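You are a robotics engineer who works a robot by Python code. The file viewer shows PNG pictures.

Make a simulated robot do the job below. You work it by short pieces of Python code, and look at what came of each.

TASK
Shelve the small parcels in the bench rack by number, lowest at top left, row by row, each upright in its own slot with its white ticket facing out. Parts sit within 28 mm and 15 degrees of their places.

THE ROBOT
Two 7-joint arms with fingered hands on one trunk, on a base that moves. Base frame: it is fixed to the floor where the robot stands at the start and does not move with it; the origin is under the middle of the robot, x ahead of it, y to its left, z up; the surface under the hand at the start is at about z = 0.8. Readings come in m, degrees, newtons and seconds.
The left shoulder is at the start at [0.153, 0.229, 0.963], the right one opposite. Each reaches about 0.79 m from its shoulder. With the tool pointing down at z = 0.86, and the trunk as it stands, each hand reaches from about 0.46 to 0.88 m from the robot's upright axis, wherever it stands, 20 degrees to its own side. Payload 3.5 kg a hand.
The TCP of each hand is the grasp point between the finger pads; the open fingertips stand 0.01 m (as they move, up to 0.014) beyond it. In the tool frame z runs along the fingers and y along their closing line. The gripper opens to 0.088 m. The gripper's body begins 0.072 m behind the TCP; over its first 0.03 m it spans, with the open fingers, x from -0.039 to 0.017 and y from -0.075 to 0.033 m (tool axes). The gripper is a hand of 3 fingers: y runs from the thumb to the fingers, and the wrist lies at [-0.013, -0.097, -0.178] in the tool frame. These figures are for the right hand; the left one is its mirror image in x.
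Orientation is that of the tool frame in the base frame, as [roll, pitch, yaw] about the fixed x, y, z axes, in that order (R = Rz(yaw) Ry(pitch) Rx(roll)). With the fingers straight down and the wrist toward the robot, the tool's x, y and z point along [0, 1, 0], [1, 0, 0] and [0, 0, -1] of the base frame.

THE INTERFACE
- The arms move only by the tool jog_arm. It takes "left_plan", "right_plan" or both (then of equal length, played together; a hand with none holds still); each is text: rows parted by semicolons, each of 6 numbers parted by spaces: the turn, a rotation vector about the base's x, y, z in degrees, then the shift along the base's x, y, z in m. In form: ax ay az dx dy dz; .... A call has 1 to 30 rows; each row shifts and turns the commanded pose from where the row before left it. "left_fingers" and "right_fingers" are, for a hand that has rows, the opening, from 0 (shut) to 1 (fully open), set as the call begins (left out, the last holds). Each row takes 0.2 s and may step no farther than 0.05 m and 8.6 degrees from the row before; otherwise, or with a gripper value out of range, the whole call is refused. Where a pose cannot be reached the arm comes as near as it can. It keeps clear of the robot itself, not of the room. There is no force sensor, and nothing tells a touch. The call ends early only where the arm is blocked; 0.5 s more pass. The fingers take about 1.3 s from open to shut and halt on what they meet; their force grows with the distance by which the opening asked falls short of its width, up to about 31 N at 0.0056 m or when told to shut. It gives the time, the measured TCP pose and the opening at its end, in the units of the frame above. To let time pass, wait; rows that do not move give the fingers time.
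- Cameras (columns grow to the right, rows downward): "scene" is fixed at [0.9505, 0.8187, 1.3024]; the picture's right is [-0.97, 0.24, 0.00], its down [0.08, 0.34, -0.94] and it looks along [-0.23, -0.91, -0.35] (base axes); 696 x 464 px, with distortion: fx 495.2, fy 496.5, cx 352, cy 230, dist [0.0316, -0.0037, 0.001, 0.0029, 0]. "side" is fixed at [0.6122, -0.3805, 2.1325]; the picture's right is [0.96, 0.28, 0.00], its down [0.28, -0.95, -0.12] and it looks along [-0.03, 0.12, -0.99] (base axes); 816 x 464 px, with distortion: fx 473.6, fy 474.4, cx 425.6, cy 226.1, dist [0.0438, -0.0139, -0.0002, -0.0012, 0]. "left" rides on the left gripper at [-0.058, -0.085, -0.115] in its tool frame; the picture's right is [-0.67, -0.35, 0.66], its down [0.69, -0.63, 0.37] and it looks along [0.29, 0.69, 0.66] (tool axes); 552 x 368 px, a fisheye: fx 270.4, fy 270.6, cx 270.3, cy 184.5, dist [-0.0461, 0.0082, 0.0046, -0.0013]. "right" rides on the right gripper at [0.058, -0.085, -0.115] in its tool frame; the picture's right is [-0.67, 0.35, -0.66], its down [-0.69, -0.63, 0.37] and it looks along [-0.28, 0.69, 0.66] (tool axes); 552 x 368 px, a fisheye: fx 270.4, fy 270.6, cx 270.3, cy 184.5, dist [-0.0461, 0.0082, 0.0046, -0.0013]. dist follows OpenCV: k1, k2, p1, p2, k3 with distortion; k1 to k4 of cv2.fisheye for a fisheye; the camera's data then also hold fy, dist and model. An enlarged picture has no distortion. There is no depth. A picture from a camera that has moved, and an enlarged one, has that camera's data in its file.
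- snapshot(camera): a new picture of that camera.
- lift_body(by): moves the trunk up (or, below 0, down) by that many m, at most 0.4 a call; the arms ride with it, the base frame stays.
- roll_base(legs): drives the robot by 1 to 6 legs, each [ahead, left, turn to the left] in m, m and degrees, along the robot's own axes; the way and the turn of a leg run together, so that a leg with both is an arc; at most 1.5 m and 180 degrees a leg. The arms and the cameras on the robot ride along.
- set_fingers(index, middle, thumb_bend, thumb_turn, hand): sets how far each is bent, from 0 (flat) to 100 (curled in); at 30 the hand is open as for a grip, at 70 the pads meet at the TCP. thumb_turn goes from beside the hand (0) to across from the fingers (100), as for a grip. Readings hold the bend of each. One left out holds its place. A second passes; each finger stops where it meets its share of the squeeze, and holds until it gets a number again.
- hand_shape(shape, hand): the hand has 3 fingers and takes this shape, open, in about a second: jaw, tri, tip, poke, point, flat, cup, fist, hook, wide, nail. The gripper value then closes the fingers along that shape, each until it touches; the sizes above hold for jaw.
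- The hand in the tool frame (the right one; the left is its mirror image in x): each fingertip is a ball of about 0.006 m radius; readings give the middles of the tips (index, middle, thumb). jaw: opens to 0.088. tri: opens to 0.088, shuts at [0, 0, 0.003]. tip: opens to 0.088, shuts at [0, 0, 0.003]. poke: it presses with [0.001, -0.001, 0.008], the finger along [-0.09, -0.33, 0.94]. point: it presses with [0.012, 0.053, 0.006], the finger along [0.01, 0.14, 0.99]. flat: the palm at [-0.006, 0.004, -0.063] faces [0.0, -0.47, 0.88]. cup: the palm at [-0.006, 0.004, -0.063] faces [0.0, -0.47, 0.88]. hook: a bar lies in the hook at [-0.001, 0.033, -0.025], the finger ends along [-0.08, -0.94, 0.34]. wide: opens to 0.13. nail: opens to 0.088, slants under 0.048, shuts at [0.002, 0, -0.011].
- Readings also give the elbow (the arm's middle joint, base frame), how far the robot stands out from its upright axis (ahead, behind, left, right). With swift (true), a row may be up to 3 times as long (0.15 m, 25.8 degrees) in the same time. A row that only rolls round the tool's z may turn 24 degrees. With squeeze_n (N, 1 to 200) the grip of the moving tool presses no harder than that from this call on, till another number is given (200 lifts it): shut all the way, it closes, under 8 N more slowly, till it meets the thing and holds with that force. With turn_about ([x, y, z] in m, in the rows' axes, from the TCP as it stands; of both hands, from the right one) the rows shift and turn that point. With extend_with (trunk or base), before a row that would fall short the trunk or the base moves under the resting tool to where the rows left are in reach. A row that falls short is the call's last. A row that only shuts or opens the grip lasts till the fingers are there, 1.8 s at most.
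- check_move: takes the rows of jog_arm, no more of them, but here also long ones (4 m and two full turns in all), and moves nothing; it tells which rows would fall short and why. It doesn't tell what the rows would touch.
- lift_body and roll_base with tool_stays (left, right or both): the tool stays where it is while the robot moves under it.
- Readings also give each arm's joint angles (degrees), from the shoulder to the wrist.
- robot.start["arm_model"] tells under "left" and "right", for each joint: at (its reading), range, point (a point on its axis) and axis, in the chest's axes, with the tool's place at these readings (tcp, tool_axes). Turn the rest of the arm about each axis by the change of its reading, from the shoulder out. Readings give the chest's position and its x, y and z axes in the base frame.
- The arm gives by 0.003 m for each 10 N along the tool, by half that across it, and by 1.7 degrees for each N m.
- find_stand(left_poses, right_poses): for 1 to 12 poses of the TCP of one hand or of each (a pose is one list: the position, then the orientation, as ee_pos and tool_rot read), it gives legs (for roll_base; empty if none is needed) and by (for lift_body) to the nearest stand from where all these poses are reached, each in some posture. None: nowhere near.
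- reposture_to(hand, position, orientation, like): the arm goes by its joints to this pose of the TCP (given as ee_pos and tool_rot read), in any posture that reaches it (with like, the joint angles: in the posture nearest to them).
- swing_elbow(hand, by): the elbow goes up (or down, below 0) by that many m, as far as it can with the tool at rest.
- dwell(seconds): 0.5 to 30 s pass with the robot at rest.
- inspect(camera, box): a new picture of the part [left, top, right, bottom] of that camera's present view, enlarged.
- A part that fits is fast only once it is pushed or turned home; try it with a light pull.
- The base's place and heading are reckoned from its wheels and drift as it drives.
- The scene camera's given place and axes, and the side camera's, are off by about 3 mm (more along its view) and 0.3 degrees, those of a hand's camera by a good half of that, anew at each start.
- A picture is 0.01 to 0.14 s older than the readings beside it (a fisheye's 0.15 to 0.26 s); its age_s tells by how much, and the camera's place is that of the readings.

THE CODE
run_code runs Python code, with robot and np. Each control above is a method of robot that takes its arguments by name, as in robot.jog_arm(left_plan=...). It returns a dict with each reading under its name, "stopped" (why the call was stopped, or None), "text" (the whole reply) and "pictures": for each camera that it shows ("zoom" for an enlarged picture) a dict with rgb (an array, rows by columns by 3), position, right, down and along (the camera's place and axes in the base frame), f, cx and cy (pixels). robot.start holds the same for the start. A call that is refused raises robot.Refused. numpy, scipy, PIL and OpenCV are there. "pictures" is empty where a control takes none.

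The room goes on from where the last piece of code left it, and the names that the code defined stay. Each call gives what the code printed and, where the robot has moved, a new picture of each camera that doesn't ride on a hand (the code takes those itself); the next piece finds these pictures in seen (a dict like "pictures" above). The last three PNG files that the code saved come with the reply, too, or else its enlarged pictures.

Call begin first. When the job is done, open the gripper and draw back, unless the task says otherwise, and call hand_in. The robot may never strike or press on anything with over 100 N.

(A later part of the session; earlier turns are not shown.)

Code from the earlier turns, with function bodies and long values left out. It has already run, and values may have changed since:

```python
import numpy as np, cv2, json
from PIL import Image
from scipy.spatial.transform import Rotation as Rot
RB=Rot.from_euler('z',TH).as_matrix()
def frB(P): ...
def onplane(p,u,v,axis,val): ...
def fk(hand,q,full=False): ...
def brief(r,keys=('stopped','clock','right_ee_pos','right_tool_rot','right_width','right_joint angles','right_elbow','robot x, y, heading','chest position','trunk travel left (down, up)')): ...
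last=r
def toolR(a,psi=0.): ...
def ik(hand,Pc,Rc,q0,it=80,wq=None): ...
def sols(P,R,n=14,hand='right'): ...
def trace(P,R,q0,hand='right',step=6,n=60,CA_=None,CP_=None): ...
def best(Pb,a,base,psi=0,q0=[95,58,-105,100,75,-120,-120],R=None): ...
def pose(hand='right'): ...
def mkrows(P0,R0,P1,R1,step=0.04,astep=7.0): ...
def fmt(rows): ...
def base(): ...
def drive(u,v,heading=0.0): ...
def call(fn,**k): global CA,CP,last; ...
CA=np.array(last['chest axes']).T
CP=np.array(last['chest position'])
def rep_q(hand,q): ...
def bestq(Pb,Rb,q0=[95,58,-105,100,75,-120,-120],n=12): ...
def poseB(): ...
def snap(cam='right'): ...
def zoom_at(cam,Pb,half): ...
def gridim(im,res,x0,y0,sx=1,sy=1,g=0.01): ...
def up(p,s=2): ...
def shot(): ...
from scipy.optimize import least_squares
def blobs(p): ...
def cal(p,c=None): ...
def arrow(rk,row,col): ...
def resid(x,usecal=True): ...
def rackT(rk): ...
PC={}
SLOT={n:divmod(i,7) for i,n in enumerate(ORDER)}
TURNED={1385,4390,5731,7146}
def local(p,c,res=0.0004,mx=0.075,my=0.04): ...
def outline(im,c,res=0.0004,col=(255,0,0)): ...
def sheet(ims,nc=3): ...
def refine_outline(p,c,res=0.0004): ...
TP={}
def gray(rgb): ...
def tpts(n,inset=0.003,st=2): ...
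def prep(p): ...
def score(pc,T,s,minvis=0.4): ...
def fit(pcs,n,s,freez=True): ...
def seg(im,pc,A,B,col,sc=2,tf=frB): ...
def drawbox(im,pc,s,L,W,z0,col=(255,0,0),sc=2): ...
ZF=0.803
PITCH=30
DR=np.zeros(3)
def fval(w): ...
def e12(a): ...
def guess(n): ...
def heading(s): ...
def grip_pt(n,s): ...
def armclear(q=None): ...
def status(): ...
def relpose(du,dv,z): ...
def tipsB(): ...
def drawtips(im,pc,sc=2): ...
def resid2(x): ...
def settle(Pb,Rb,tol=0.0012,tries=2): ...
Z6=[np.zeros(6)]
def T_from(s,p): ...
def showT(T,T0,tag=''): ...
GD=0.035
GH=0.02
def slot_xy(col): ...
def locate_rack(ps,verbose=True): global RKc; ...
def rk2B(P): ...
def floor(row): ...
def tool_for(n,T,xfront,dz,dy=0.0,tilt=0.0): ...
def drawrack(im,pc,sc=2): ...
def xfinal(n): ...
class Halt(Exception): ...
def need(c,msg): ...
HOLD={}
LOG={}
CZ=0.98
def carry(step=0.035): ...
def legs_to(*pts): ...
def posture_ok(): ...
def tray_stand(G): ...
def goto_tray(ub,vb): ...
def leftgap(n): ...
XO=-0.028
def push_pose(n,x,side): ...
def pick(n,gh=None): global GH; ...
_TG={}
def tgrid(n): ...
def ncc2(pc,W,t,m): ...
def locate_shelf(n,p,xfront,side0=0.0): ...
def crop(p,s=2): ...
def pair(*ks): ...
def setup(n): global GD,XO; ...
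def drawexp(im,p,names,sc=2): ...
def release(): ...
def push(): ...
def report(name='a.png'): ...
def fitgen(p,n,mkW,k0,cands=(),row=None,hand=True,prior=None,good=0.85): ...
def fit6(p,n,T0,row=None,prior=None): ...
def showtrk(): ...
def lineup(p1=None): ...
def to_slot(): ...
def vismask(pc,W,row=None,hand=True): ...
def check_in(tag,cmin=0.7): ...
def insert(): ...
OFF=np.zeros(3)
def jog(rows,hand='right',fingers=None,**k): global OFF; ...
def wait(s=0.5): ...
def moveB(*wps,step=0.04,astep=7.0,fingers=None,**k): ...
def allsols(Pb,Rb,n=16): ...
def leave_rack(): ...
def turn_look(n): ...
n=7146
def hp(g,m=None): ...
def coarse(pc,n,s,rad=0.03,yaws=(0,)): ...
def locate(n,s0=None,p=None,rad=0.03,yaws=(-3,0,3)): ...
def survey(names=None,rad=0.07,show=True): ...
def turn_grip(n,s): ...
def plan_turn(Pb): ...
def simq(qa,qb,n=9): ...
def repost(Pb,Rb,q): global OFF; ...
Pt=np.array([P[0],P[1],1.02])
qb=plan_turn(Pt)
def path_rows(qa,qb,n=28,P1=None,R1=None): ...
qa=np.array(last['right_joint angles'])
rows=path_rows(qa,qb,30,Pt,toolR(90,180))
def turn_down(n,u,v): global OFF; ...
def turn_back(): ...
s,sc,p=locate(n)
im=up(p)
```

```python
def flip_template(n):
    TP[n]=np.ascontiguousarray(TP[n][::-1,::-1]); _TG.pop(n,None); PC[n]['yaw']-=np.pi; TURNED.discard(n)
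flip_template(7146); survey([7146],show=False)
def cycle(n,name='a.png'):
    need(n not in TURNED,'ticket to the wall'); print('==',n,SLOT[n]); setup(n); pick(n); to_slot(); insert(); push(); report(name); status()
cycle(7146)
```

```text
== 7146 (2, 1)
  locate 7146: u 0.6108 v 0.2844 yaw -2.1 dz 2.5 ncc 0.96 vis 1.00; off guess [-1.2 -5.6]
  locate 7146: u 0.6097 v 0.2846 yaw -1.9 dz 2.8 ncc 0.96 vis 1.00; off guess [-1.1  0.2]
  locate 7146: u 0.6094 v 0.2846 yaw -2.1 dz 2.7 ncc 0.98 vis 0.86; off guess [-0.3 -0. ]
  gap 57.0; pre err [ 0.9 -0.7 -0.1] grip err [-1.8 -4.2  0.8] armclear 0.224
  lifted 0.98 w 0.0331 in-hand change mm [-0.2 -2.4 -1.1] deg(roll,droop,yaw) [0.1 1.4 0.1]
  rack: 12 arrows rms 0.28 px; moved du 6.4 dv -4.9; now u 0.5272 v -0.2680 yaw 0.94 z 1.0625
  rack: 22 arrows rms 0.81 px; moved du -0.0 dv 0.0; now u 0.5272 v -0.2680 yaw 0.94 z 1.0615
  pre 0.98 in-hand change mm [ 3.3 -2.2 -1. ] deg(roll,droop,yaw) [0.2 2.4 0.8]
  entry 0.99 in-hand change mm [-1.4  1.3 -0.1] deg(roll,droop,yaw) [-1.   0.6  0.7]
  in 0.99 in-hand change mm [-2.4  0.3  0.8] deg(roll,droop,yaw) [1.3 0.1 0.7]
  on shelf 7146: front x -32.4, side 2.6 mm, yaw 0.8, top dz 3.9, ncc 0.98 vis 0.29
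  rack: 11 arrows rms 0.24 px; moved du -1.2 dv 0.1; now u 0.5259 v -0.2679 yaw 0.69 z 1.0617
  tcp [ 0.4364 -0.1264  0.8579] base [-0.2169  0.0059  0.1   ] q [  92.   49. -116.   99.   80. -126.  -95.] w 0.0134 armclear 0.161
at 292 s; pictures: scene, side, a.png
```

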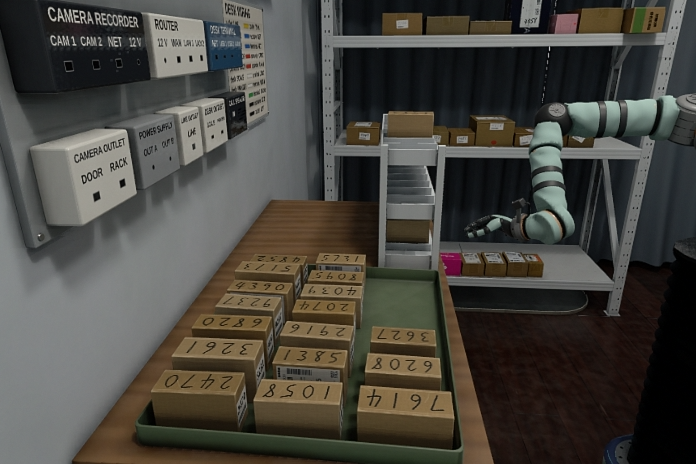

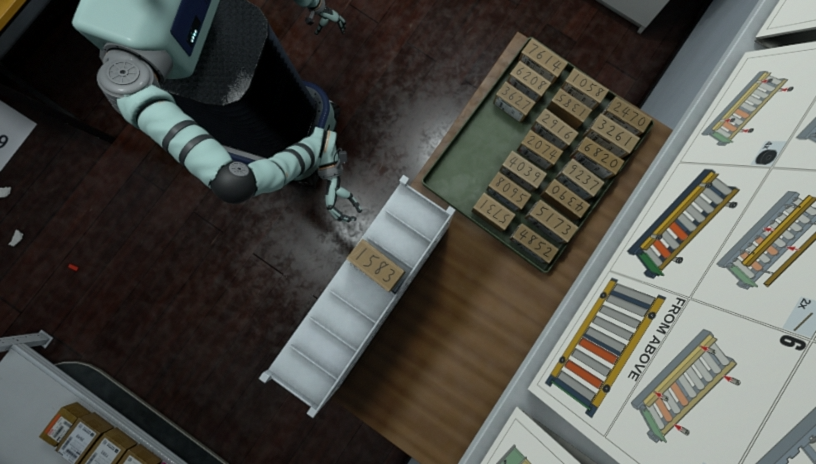

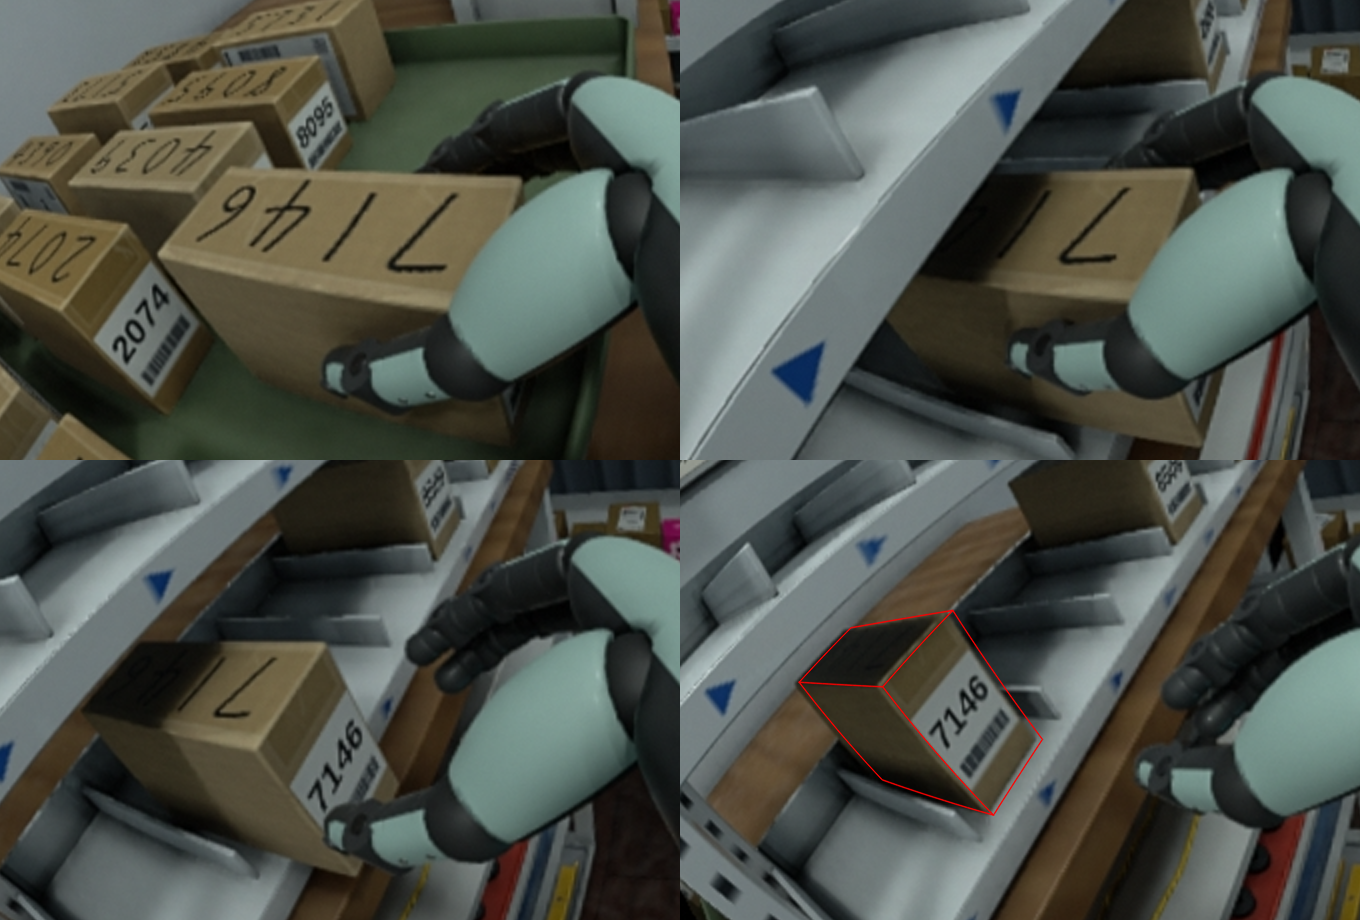

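```python
def creep(wps,Rg,e2,step=0.007,gain=0.7):
    global OFF
    errs=[]
    for Pw in wps:
        OFF=OFF*(1-gain)/0.65; moveB((Pw,Rg),step=step); errs.append(round(float((poseB()[0]-Pw)@e2)*1e3,1))
    return errs
def pick(n,gh=None):
    global GH
    c=PC[n]; GH=gh or min(0.02,c['z']-0.848)
    leave_rack()
    moveB((relpose(0.58,-0.15,CZ),toolR(PITCH)),fingers=fval(c['W']+0.008)); posture_ok()
    if base()[1]<0.2: survey(show=False)
    s0=guess(n); G,a=grip_pt(n,s0); e1,e2=e12(a)
    goto_tray(*tray_stand(G))
    Rg=toolR(PITCH,np.degrees(a)); Pl=G-0.085*e1+[0,0,0.05]
    moveB((np.r_[Pl[:2],CZ-0.02],Rg),(Pl,Rg),step=0.03); wait(); posture_ok(); need(armclear()>0.04,'arm near rack')
    s,sc,p=locate(n,rad=0.045); LOG['look']=p; need(sc>0.85 and abs(s[3]-c['z'])<0.0065,'parcel not found')
    if np.linalg.norm((s-s0)[:2])<0.015: DR[:2]+=0.8*(s-s0)[:2]
    else: survey(show=False)
    gap=leftgap(n); off=0.002 if gap<0.023 else (0.001 if gap<0.027 else 0.0)
    G,a=grip_pt(n,s); e1,e2=e12(a); Rg=toolR(PITCH,np.degrees(a))
    moveB((G-(GD+0.035)*e1+[0,0,0.012]-off*e2,Rg),step=0.02)
    er=creep([G-(GD+0.022)*e1+[0,0,0.007]-off*e2],Rg,e2); wait()
    s,sc,p=locate(n,s,rad=0.008,yaws=(0,)); need(sc>0.85,'parcel not found')
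    G,a=grip_pt(n,s); e1,e2=e12(a); Rg=toolR(PITCH,np.degrees(a))
    er+=creep([G-(GD+0.012)*e1+[0,0,0.004]-off*e2,G-(GD-0.005)*e1+[0,0,0.002]-off*e2,G-0.015*e1-off*e2,G-off*e2],Rg,e2); wait()
    s2,sc,p=locate(n,s,rad=0.008,yaws=(0,)); LOG['grip']=p; need(sc>0.85 and np.linalg.norm((s2-s)[:2])<0.006,'parcel shifted')
    print('  gap %.1f; side errs'%(gap*1e3),er,'grip err',np.round((poseB()[0]-grip_pt(n,s2)[0])*1e3,1),'armclear',armclear())
    Ta=T_from(s2,p)
    jog(Z6,fingers=0.0,squeeze_n=25); wait(); need(c['W']-0.018<last['right_width']<c['W']+0.003,'grip width %s'%last['right_width'])
    Pg=poseB()[0]; fw=0.005 if c['u']<0.67 else (-0.004 if c['u']>0.83 else 0.0)
    moveB((Pg+[0,0,0.008]+fw*e1,Rg),(Pg+[0,0,0.035]+fw*e1,Rg),step=0.008); wait()
    p=shot(); T,cc=fit6(p,n,Ta); showT(T,Ta,'lifted %.2f w %.4f'%(cc,last['right_width'])); LOG['lift']=p
    rv=np.degrees(Rot.from_matrix(Ta[:3,:3].T@T[:3,:3]).as_rotvec()); need(cc>0.85 and np.abs(rv).max()<10,'bad grip')
    HOLD.update(n=n,T=T,T0=Ta,zg=Pg[2],Rg=Rg)
    moveB((np.r_[(Pg+fw*e1)[:2],CZ],Rg),step=0.02); carry(); posture_ok()
def insert():
    n=HOLD['n']; T=HOLD['T']; L=PC[n]['L']; dy=HOLD['dy']; e2=np.array([0,1.,0]); R=tool_for(n,T,0,0)[1]
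    er=creep([tool_for(n,T,x,0.008,dy)[0] for x in (-L-0.005,-L+0.008,-L+0.028)],R,e2,step=0.01); wait(); check_in('entry')
    er+=creep([tool_for(n,T,x,0.007,dy)[0] for x in (XO-0.018,XO)],R,e2,step=0.01); wait(); print('  side errs',er); check_in('in',0.6)
    release()
cycle(3627)
```

```text
== 3627 (1, 0)
  locate 3627: u 0.6135 v 0.3858 yaw -1.8 dz 3.2 ncc 0.94 vis 1.00; off guess [-2.7 -0.4]
  locate 3627: u 0.6144 v 0.3851 yaw -2.0 dz 3.4 ncc 0.95 vis 1.00; off guess [ 0.9 -0.7]
  locate 3627: u 0.6132 v 0.3856 yaw -2.0 dz 3.3 ncc 0.98 vis 0.86; off guess [-1.1  0.5]
  gap 25.2; side errs [1.4, 0.2, 0.9, -0.1, -1.2] grip err [ 2.6 -3.   1.6] armclear 0.313
  lifted 0.98 w 0.0335 in-hand change mm [ 0.2  1.1 -0.6] deg(roll,droop,yaw) [-1.1  1.1  0.8]
  rack: 9 arrows rms 0.15 px; moved du -2.6 dv -0.6; now u 0.5233 v -0.2685 yaw 0.72 z 1.0620
  rack: 17 arrows rms 0.48 px; moved du -0.0 dv 0.0; now u 0.5233 v -0.2685 yaw 0.72 z 1.0615
  pre 0.97 in-hand change mm [ 2.2  0.2 -0.4] deg(roll,droop,yaw) [-0.3  3.4  0.5]
  entry 0.98 in-hand change mm [0.8 0.1 0.1] deg(roll,droop,yaw) [-0.2  0.1  0.1]
  side errs [-1.5, 0.5, -1.8, -0.5, 0.2]
  in 0.99 in-hand change mm [ 1.9  0.6 -0.2] deg(roll,droop,yaw) [-0.4  0.1  0.1]
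  on shelf 3627: front x -31.7, side -3.7 mm, yaw 0.6, top dz 2.9, ncc 0.98 vis 0.33
  rack: 10 arrows rms 0.43 px; moved du -0.0 dv 0.0; now u 0.5233 v -0.2685 yaw 0.72 z 1.0615
  tcp [ 0.4345 -0.0626  0.9801] base [-0.2143  0.0717 -0.4   ] q [ 106.   60. -112.  112.   92. -136.  -98.] w 0.0138 armclear 0.164
at 340 s; pictures: scene, side, a.png
```

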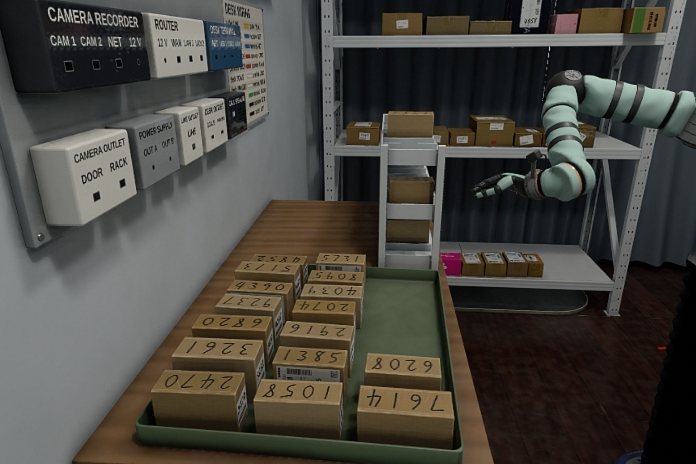

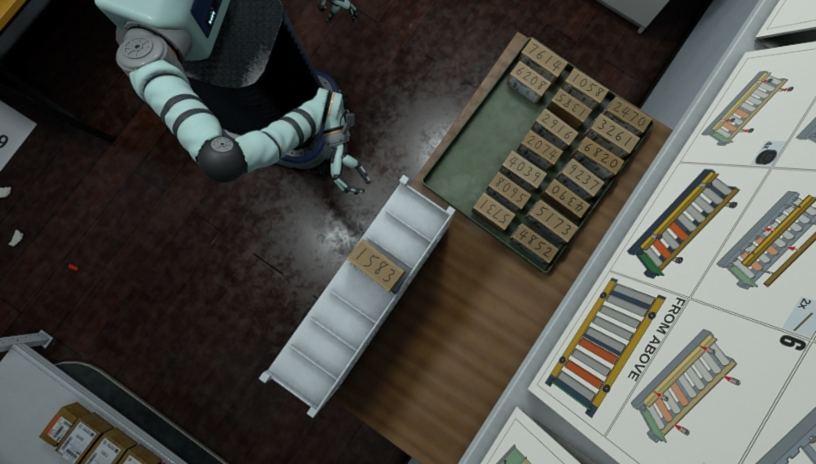

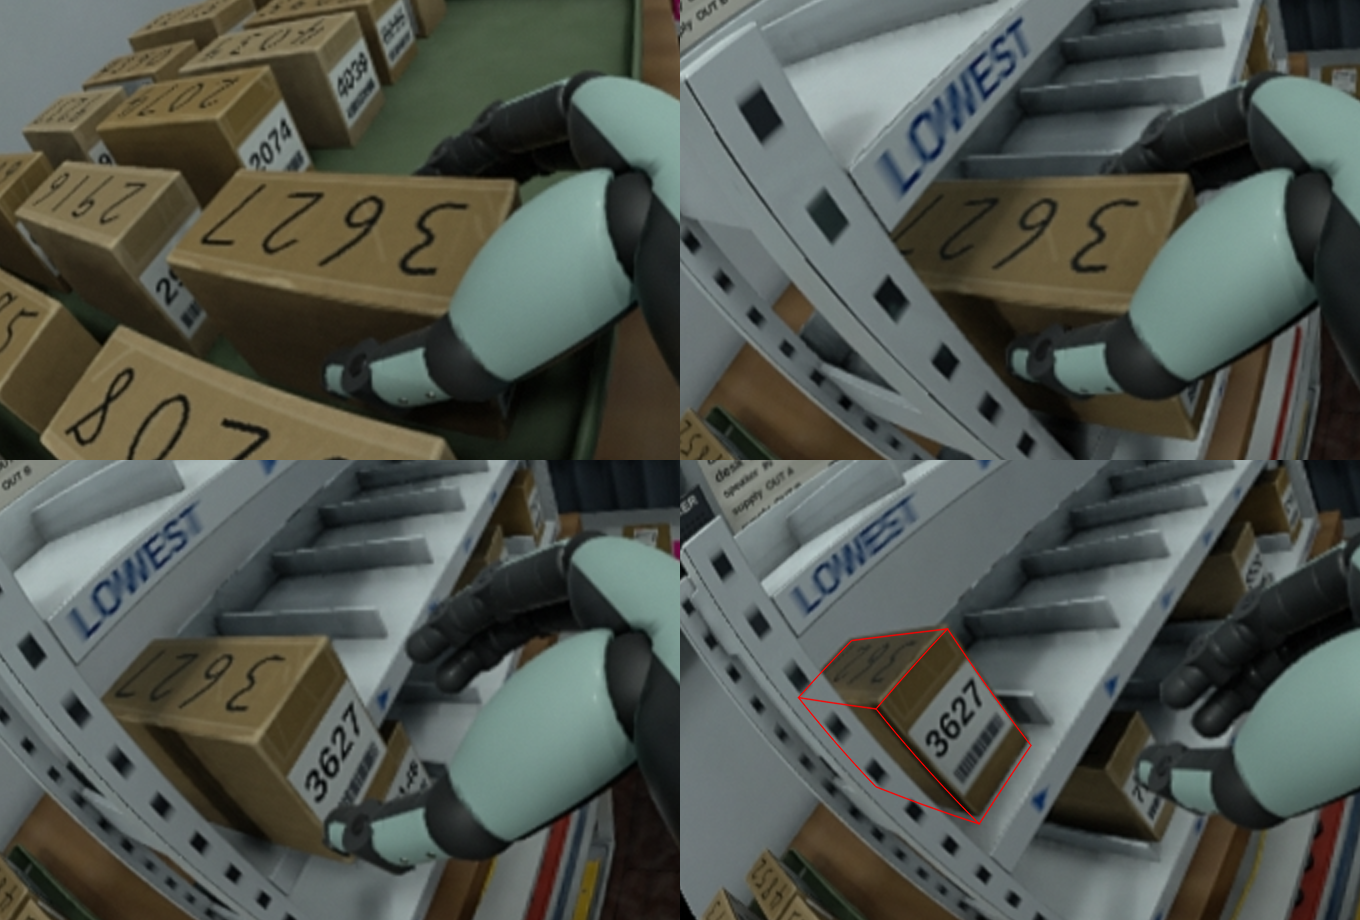

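```python
_ls=least_squares
def least_squares(f,x0,**k):
    x0=np.array(x0,float)
    if np.linalg.norm(x0)<1e-6: x0=x0+0.0005
    return _ls(f,x0,**k)
cycle(6208)
```

```text
== 6208 (1, 6)
  locate 6208: u 0.6114 v 0.4525 yaw -2.1 dz 1.1 ncc 0.92 vis 1.00; off guess [-5.6 -4.6]
  locate 6208: u 0.6121 v 0.4538 yaw -2.3 dz 2.1 ncc 0.92 vis 1.00; off guess [0.7 1.3]
  locate 6208: u 0.6122 v 0.4535 yaw -2.1 dz 2.0 ncc 0.98 vis 0.89; off guess [ 0.1 -0.3]
  gap 23.2; side errs [2.7, 0.4, -0.5, -1.0, -0.4] grip err [-1.7 -1.1  0.3] armclear 0.363
  lifted 0.97 w 0.0363 in-hand change mm [-0.2 -2.  -1. ] deg(roll,droop,yaw) [-0.4  3.2  0.2]
  rack: 6 arrows rms 0.18 px; moved du 0.5 dv -4.6; now u 0.5238 v -0.2731 yaw 0.93 z 1.0608
  rack: 9 arrows rms 0.41 px; moved du -0.5 dv 0.5; now u 0.5233 v -0.2726 yaw 1.01 z 1.0610
  pre 0.95 in-hand change mm [ 2.4 -1.7 -3.4] deg(roll,droop,yaw) [0.7 5.2 0.2]
  entry 0.98 in-hand change mm [ 0.7 -0.3 -1.5] deg(roll,droop,yaw) [-1.   1.6  0.2]
  side errs [-1.4, -0.8, 1.6, 0.2, -0.3]
  in 0.99 in-hand change mm [-1.7  0.3 -1.7] deg(roll,droop,yaw) [-0.8  1.3  0.4]
  on shelf 6208: front x -39.3, side 4.5 mm, yaw 0.0, top dz 1.2, ncc 0.97 vis 0.35
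  rack: 4 arrows rms 0.17 px; moved du -0.8 dv 1.1; now u 0.5225 v -0.2715 yaw 0.99 z 1.0612
  tcp [ 0.4398 -0.4868  0.9821] base [-0.2158 -0.3375 -1.1   ] q [ 104.   62. -109.  111.   87. -132. -104.] w 0.0131 armclear 0.16
at 391 s; pictures: scene, side, a.png
```

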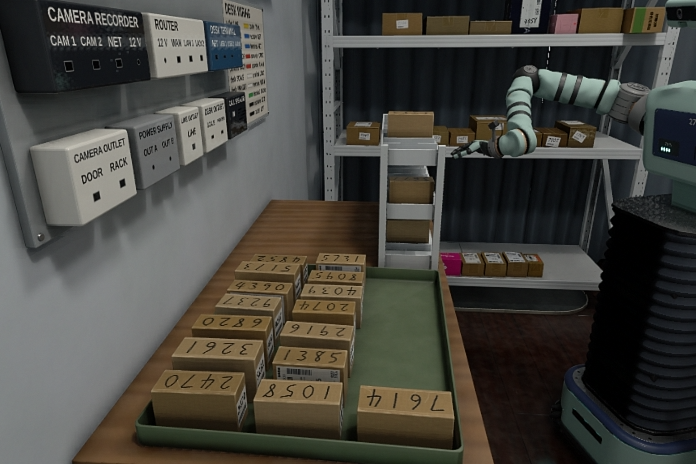

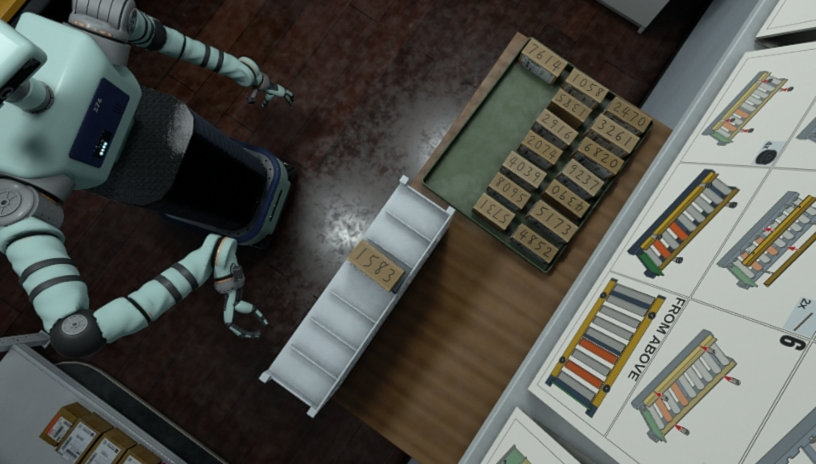

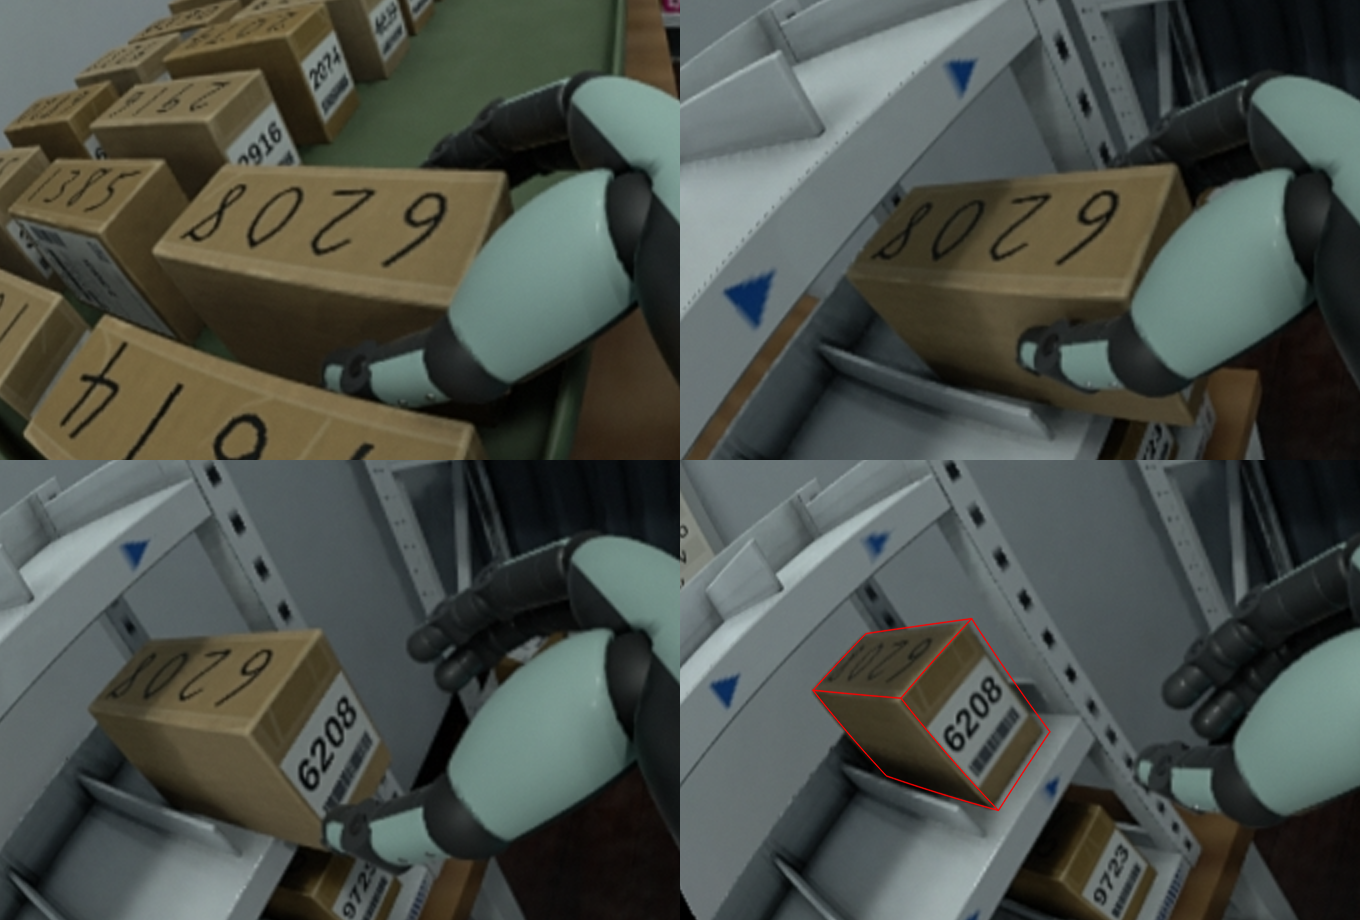

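```python
cycle(7614)
```

```text
== 7614 (2, 2)
  locate 7614: u 0.6116 v 0.5256 yaw -1.2 dz -0.4 ncc 0.94 vis 1.00; off guess [-0.2 -0.2]
  locate 7614: u 0.6112 v 0.5259 yaw -1.2 dz -1.3 ncc 0.94 vis 1.00; off guess [-0.4  0.3]
  locate 7614: u 0.6122 v 0.5258 yaw -1.3 dz -0.8 ncc 0.97 vis 0.86; off guess [ 1.  -0.1]
  gap 1000.0; side errs [-1.6, -0.0, -0.4, 2.2, -0.8] grip err [-0.2 -0.7 -2.1] armclear 0.43
  lifted 0.96 w 0.0393 in-hand change mm [ 1.   0.6 -4.8] deg(roll,droop,yaw) [-0.6  3.5  0.1]
  rack: 15 arrows rms 0.62 px; moved du 7.5 dv -1.1; now u 0.5300 v -0.2726 yaw 0.97 z 1.0630
  rack: 25 arrows rms 0.59 px; moved du 0.1 dv 0.4; now u 0.5301 v -0.2722 yaw 1.02 z 1.0627
  pre 0.96 in-hand change mm [ 3.9  0.3 -4. ] deg(roll,droop,yaw) [-0.2  5.5  0.6]
  entry 0.98 in-hand change mm [-3.1  1.6 -1.9] deg(roll,droop,yaw) [ 0.   0.4 -0.1]
  side errs [0.4, -0.6, -2.3, 0.4, 0.9]
  in 0.99 in-hand change mm [-2.7  1.1 -0.8] deg(roll,droop,yaw) [ 0.8  0.1 -0.1]
  on shelf 7614: front x -35.4, side 2.4 mm, yaw 0.2, top dz -0.3, ncc 0.97 vis 0.25
  rack: 11 arrows rms 0.33 px; moved du -0.9 dv 0.7; now u 0.5292 v -0.2715 yaw 0.96 z 1.0615
  tcp [ 0.442  -0.2027  0.8556] base [-0.2042 -0.061   0.6   ] q [  90.   51. -115.  101.   78. -128.  -94.] w 0.0137 armclear 0.156
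at 442 s; pictures: scene, side, a.png
```

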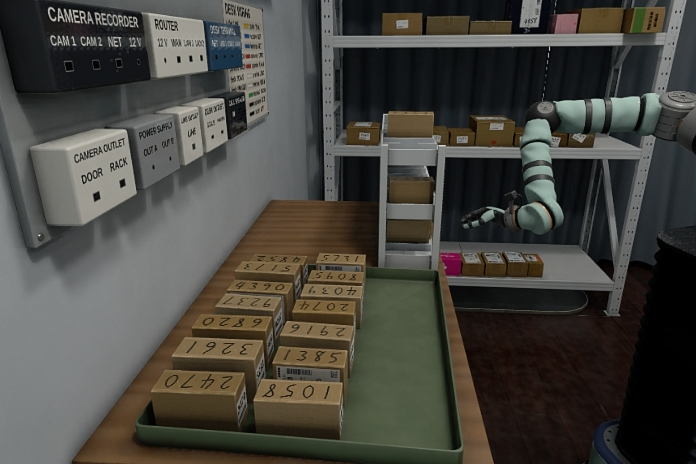

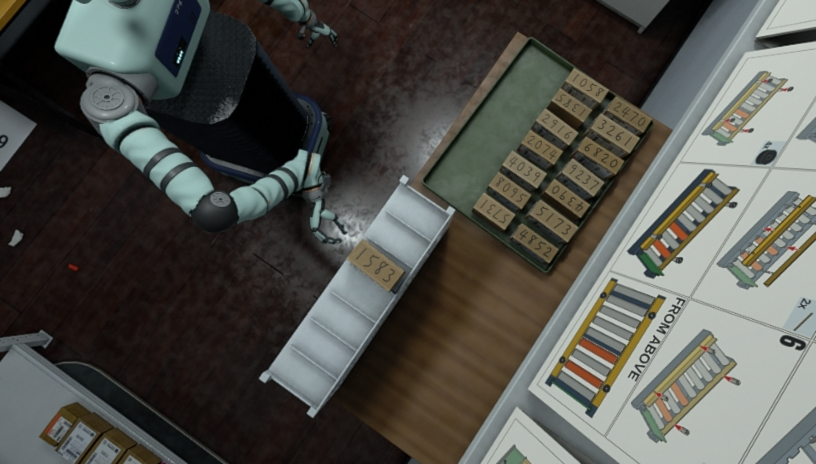

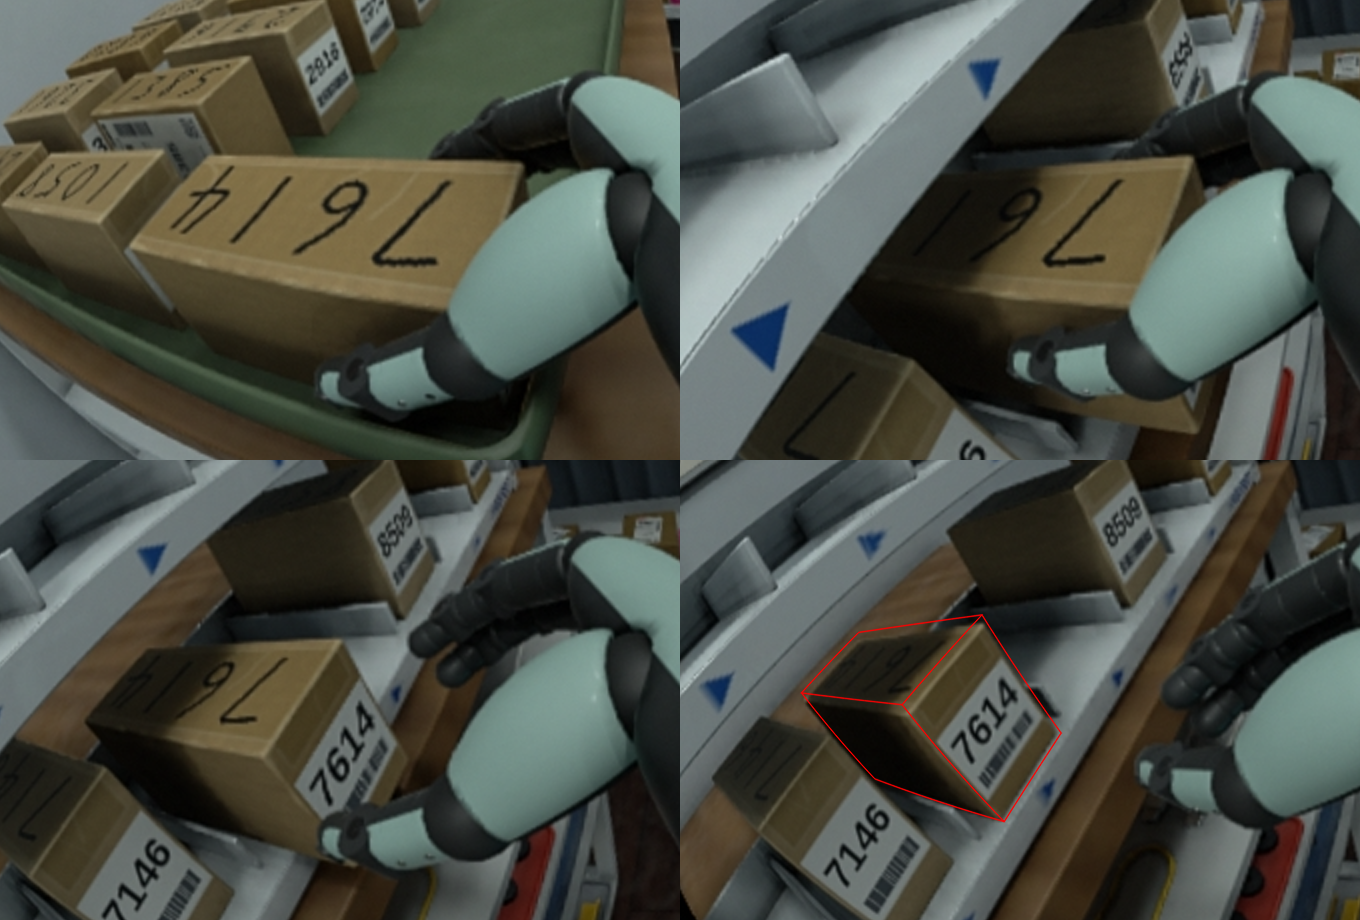

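```python
def put_on_tray(u,v):
    n=HOLD['n']; c=PC[n]
    legs_to((u-0.02-0.72,v+0.17)); wait()
    p=shot(); T,cc=fit6(p,n,HOLD['T']); need(cc>0.85,'parcel lost in hand')
    def tp(dz):
        R=T[:3,:3].T; return np.array([u,v,c['z']+0.002+dz])-R@T[:3,3],R
    P,R=tp(0.0); moveB((np.r_[P[:2],CZ],R),step=0.03); moveB(tp(0.012),step=0.015); wait()
    p=shot(); T,cc=fit6(p,n,T); need(cc>0.85,'parcel lost in hand')
    moveB(tp(-0.001),step=0.004); wait(); jog(Z6*2,fingers=fval(c['W']+0.012)); wait()
    P,R=poseB(); moveB((P+[-0.055,0,0.02],R),(P+[-0.07,0,0.05],toolR(PITCH)),step=0.012); wait()
    c['u'],c['v'],c['yaw']=u-DR[0],v-DR[1],0.0; HOLD.clear()
    s,sc,p=locate(n); need(sc>0.85,'not found after set-down'); c['u'],c['v'],c['yaw']=s[0]-DR[0],s[1]-DR[1],s[2]; LOG['out']=p
n=5731; GD=0.035; pick(n); put_on_tray(0.61,0.42)
Image.fromarray(pair('grip','out')).save('a.png'); status()
```

```text
locate 5731: u 0.7462 v 0.0898 yaw -1.0 dz 0.9 ncc 0.95 vis 1.00; off guess [10.9  4.1]
  locate 5731: u 0.7449 v 0.0899 yaw -0.8 dz 2.4 ncc 0.95 vis 1.00; off guess [-1.3  0.1]
  locate 5731: u 0.7439 v 0.0901 yaw -0.9 dz 1.0 ncc 0.97 vis 0.83; off guess [-1.   0.2]
  gap 27.8; side errs [1.0, 1.7, 0.9, -0.3, -1.8] grip err [ 0.7 -2.   0.8] armclear 0.045
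  lifted 0.97 w 0.0399 in-hand change mm [ 2.6 -1.8 -1.4] deg(roll,droop,yaw) [-0.8  3.3  0.3]
  locate 5731: u 0.6119 v 0.4195 yaw 1.4 dz 0.9 ncc 0.96 vis 1.00; off guess [ 1.9 -0.5]
  tcp [0.5214 0.4185 0.9017] base [-0.1259  0.6067  0.5   ] q [  93.   65. -111.  110.   77. -123. -108.] w 0.0648 armclear 0.318
at 477 s; pictures: scene, side, a.png
```

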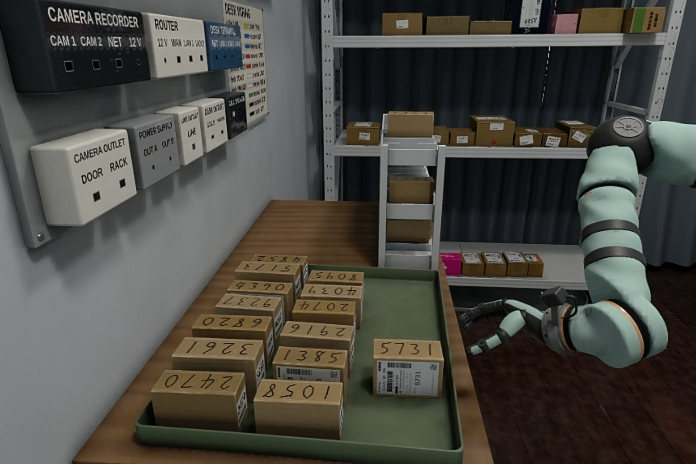

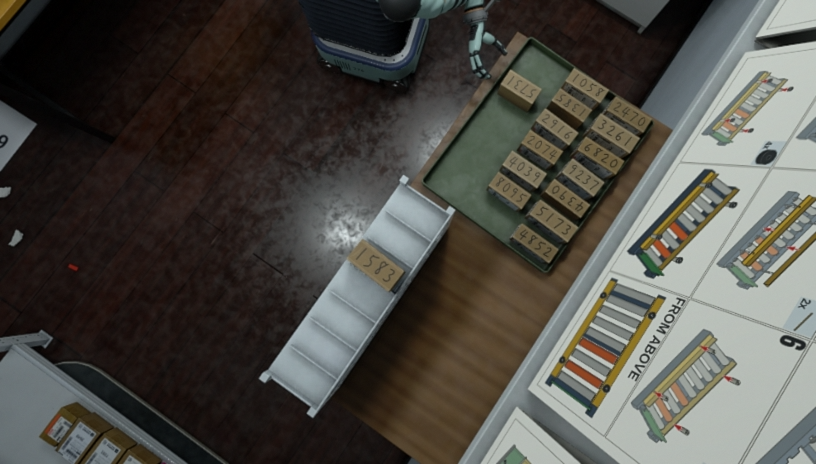

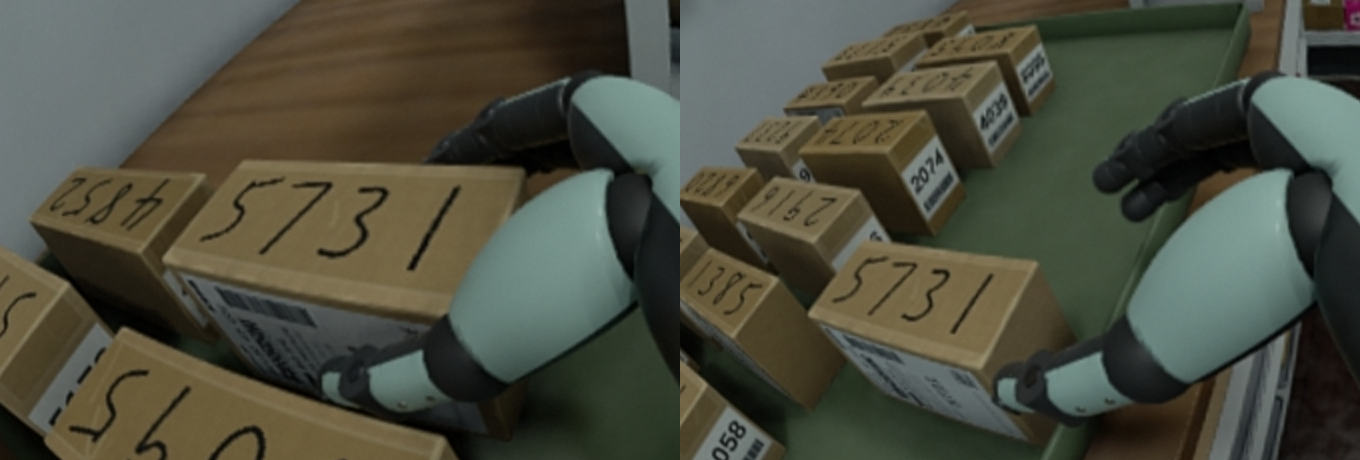

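```python
def turn_look(n):
    c=PC[n]; leave_rack(); moveB((relpose(0.58,-0.15,CZ),toolR(PITCH)),fingers=fval(c['W']+0.009)); posture_ok()
    if base()[1]<0.2: survey(show=False)
    s0=guess(n); goto_tray(min(s0[0]-0.61,0.12),s0[1]+0.11); a=heading(s0)
    moveB((relpose(0.59,-0.1,1.0),toolR(60)),(relpose(0.58,-0.1,0.98),toolR(90,np.degrees(a))),step=0.02,astep=6); need(armclear()>0.05,'arm near rack')
    moveB((np.array([s0[0]-0.04,s0[1],s0[3]+0.045]),toolR(90,np.degrees(a))),step=0.02); wait(); status()
    s,sc,p=locate(n); LOG['look']=p; need(sc>0.85 and abs(s[3]-c['z'])<0.0065,'parcel not found'); DR[:2]+=0.8*(s-s0)[:2]
    return s
def turn_grip(n,s):
    c=PC[n]; a=heading(s); e1,e2=e12(a); Rg=toolR(90,np.degrees(a)); G=np.array([s[0],s[1],s[3]-0.021])
    moveB((G+[0,0,0.05],Rg),step=0.015); creep([G+[0,0,0.04]],Rg,e2); wait()
    s,sc,p=locate(n,s,rad=0.006,yaws=(0,)); need(sc>0.8,'parcel not found'); G=np.array([s[0],s[1],s[3]-0.021]); off=0.001 if leftgap(n)<0.027 else 0
    print('  side errs',creep([G+[0,0,h]-off*e2 for h in (0.032,0.022,0.011,0)],Rg,e2)); wait()
    s2,sc,p=locate(n,s,rad=0.006,yaws=(0,)); LOG['grip']=p; need(sc>0.8 and np.linalg.norm((s2-s)[:2])<0.006,'parcel shifted'); Ta=T_from(s2,p)
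    jog(Z6,fingers=0.0,squeeze_n=25); wait(); need(c['W']-0.018<last['right_width']<c['W']+0.003,'grip width %s'%last['right_width'])
    Pg=poseB()[0]; HOLD.update(n=n,T=Ta,T0=Ta,zg=Pg[2])
    moveB((Pg+[0,0,0.03],Rg),step=0.008); moveB((np.r_[Pg[:2],1.01],Rg),step=0.02); wait(); status(); LOG['lift']=shot()
def half_turn():
    P=poseB()[0]; Pt=np.array([P[0],P[1],1.02]); qa=np.array(last['right_joint angles']); qb=plan_turn(Pt)
    need(min(armclear(qa+(qb-qa)*t) for t in (0,.5,1))>0.08,'turn too near rack')
    rows=path_rows(qa,qb,30,Pt,toolR(90,180)); tx=robot.check_move(right_plan=fmt(rows))['text']; need('every row is in reach' in tx,tx)
    jog(rows); wait(); status(); need(np.linalg.norm(poseB()[0]-Pt)<0.01,'turn fell short'); LOG['now']=shot()
s=turn_look(n); turn_grip(n,s); half_turn(); turn_down(n,0.612,0.40); turn_back(); flip_template(n)
Image.fromarray(pair('lift','now')).save('a.png')
```

```text
tcp [0.5698 0.4201 0.9162] base [0.0008 0.5344 0.5   ] q [  99.   58.  -95.   95.  139. -136. -147.] w 0.0621 armclear 0.226
  locate 5731: u 0.6121 v 0.4181 yaw 1.5 dz 1.3 ncc 0.98 vis 1.00; off guess [ 0.2 -1.4]
  locate 5731: u 0.6106 v 0.4191 yaw 1.5 dz 1.2 ncc 0.98 vis 0.68; off guess [-1.5  1. ]
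  side errs [-0.4, 1.6, 0.4, -0.9]
  locate 5731: u 0.6115 v 0.4184 yaw 1.3 dz 1.8 ncc 0.99 vis 0.42; off guess [ 0.9 -0.7]
  tcp [0.612  0.4187 1.0134] base [0.0008 0.5344 0.5   ] q [ 111.   58.  -97.   82.  151. -146. -154.] w 0.0397 armclear 0.253
  to [ 81.  79. -60.  83. 148. -85. -27.] range [0.607  0.4179 0.986 ] [0.612 0.425 1.02 ] tilt 26.0 clear [np.float64(0.253), np.float64(0.218), np.float64(0.187), np.float64(0.163), np.float64(0.142)]
  tcp [0.6121 0.4206 1.0199] base [0.0008 0.5344 0.5   ] q [102.  82. -92.  84. 159. -73. -39.] w 0.0395 armclear 0.161
  tcp [0.6118 0.4204 1.02  ] base [0.0008 0.5344 0.5   ] q [ 67.  73. -36.  84. 141. -97. -16.] w 0.0384 armclear 0.141
  tcp [0.6117 0.4018 0.8661] base [0.0008 0.5344 0.5   ] q [ 49.  66. -34.  82. 128. -83. -33.] w 0.0383 armclear 0.138
  tcp [0.6022 0.4133 1.0197] base [0.0008 0.5344 0.5   ] q [ 65.  74. -35.  87. 141. -96. -15.] w 0.0668 armclear 0.137
  back [ 117.   64. -109.  116.  115. -132. -116.] [0.5901 0.4128 0.9828] [0.6008 0.4289 1.0231]
  tcp [0.6012 0.4151 1.0204] base [0.0008 0.5344 0.5   ] q [ 118.   64. -110.  117.  115. -132. -115.] w 0.0668 armclear 0.245
at 518 s; pictures: scene, side, a.png
```

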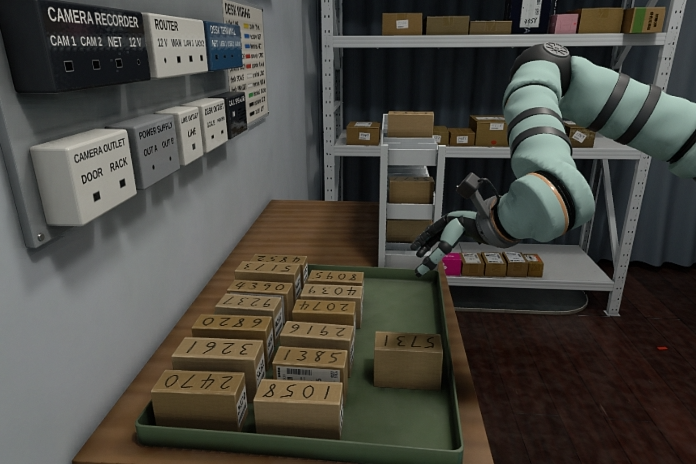

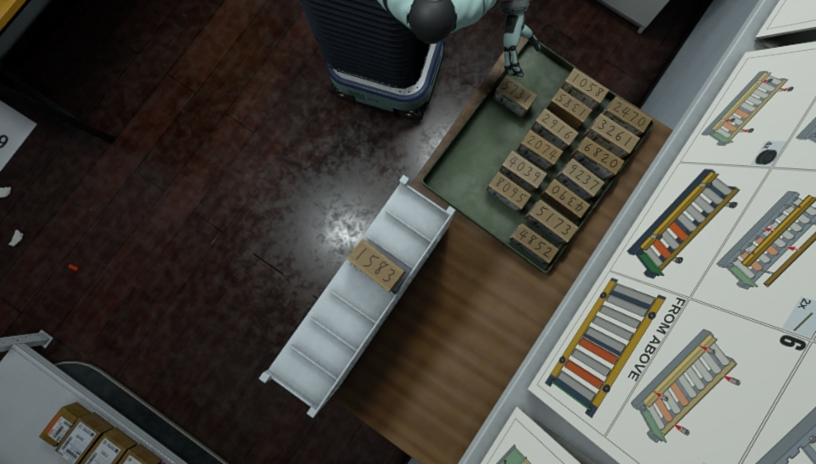

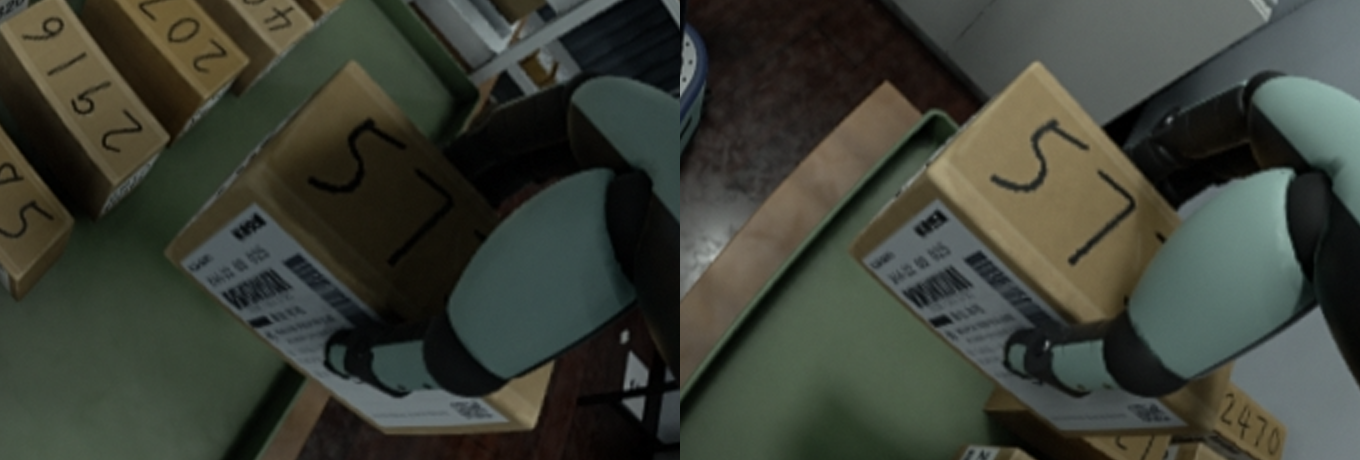

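```python
def report(name='a.png'):
    Image.fromarray(np.hstack([crop(LOG['in']),LOG['endim'][200:660,20:700]])).save(name)
cycle(5731)
```

```text
== 5731 (1, 5)
  locate 5731: u 0.6103 v 0.3983 yaw -0.3 dz 1.2 ncc 0.96 vis 1.00; off guess [-1.7 -1.7]
  locate 5731: u 0.6099 v 0.3984 yaw -0.3 dz 1.1 ncc 0.96 vis 1.00; off guess [-0.4  0. ]
  locate 5731: u 0.6100 v 0.3997 yaw -0.3 dz 1.8 ncc 0.99 vis 0.84; off guess [0.1 1.3]
  gap 1000.0; side errs [1.1, 2.2, -0.1, 1.3, -0.4] grip err [-0.4 -1.6 -0.8] armclear 0.317
  lifted 0.98 w 0.0385 in-hand change mm [-2.3 -0.6 -1. ] deg(roll,droop,yaw) [ 0.1  2.3 -0.4]
  rack: 7 arrows rms 0.20 px; moved du 1.1 dv 1.4; now u 0.5303 v -0.2701 yaw 0.96 z 1.0612
  rack: 12 arrows rms 0.18 px; moved du 0.2 dv -0.1; now u 0.5304 v -0.2702 yaw 0.93 z 1.0610
  pre 0.98 in-hand change mm [ 2.4 -0.7 -2. ] deg(roll,droop,yaw) [-0.1  3.4 -0.2]
  entry 0.98 in-hand change mm [-0.6  1.8  0. ] deg(roll,droop,yaw) [-0.   0.1  0. ]
  side errs [-0.6, 0.8, -0.2, 1.2, -2.8]
  in 0.99 in-hand change mm [-1.7  3.3  0.4] deg(roll,droop,yaw) [ 1.  -0.3  1. ]
  on shelf 5731: front x -29.4, side -0.6 mm, yaw 0.8, top dz 0.8, ncc 0.97 vis 0.30
  rack: 7 arrows rms 0.21 px; moved du 0.3 dv -0.6; now u 0.5307 v -0.2709 yaw 0.92 z 1.0615
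  tcp [ 0.4472 -0.4205  0.981 ] base [-0.1988 -0.3072 -0.1   ] q [ 107.   56. -113.  109.   95. -135.  -98.] w 0.0136 armclear 0.152
at 565 s; pictures: scene, side, a.png
```

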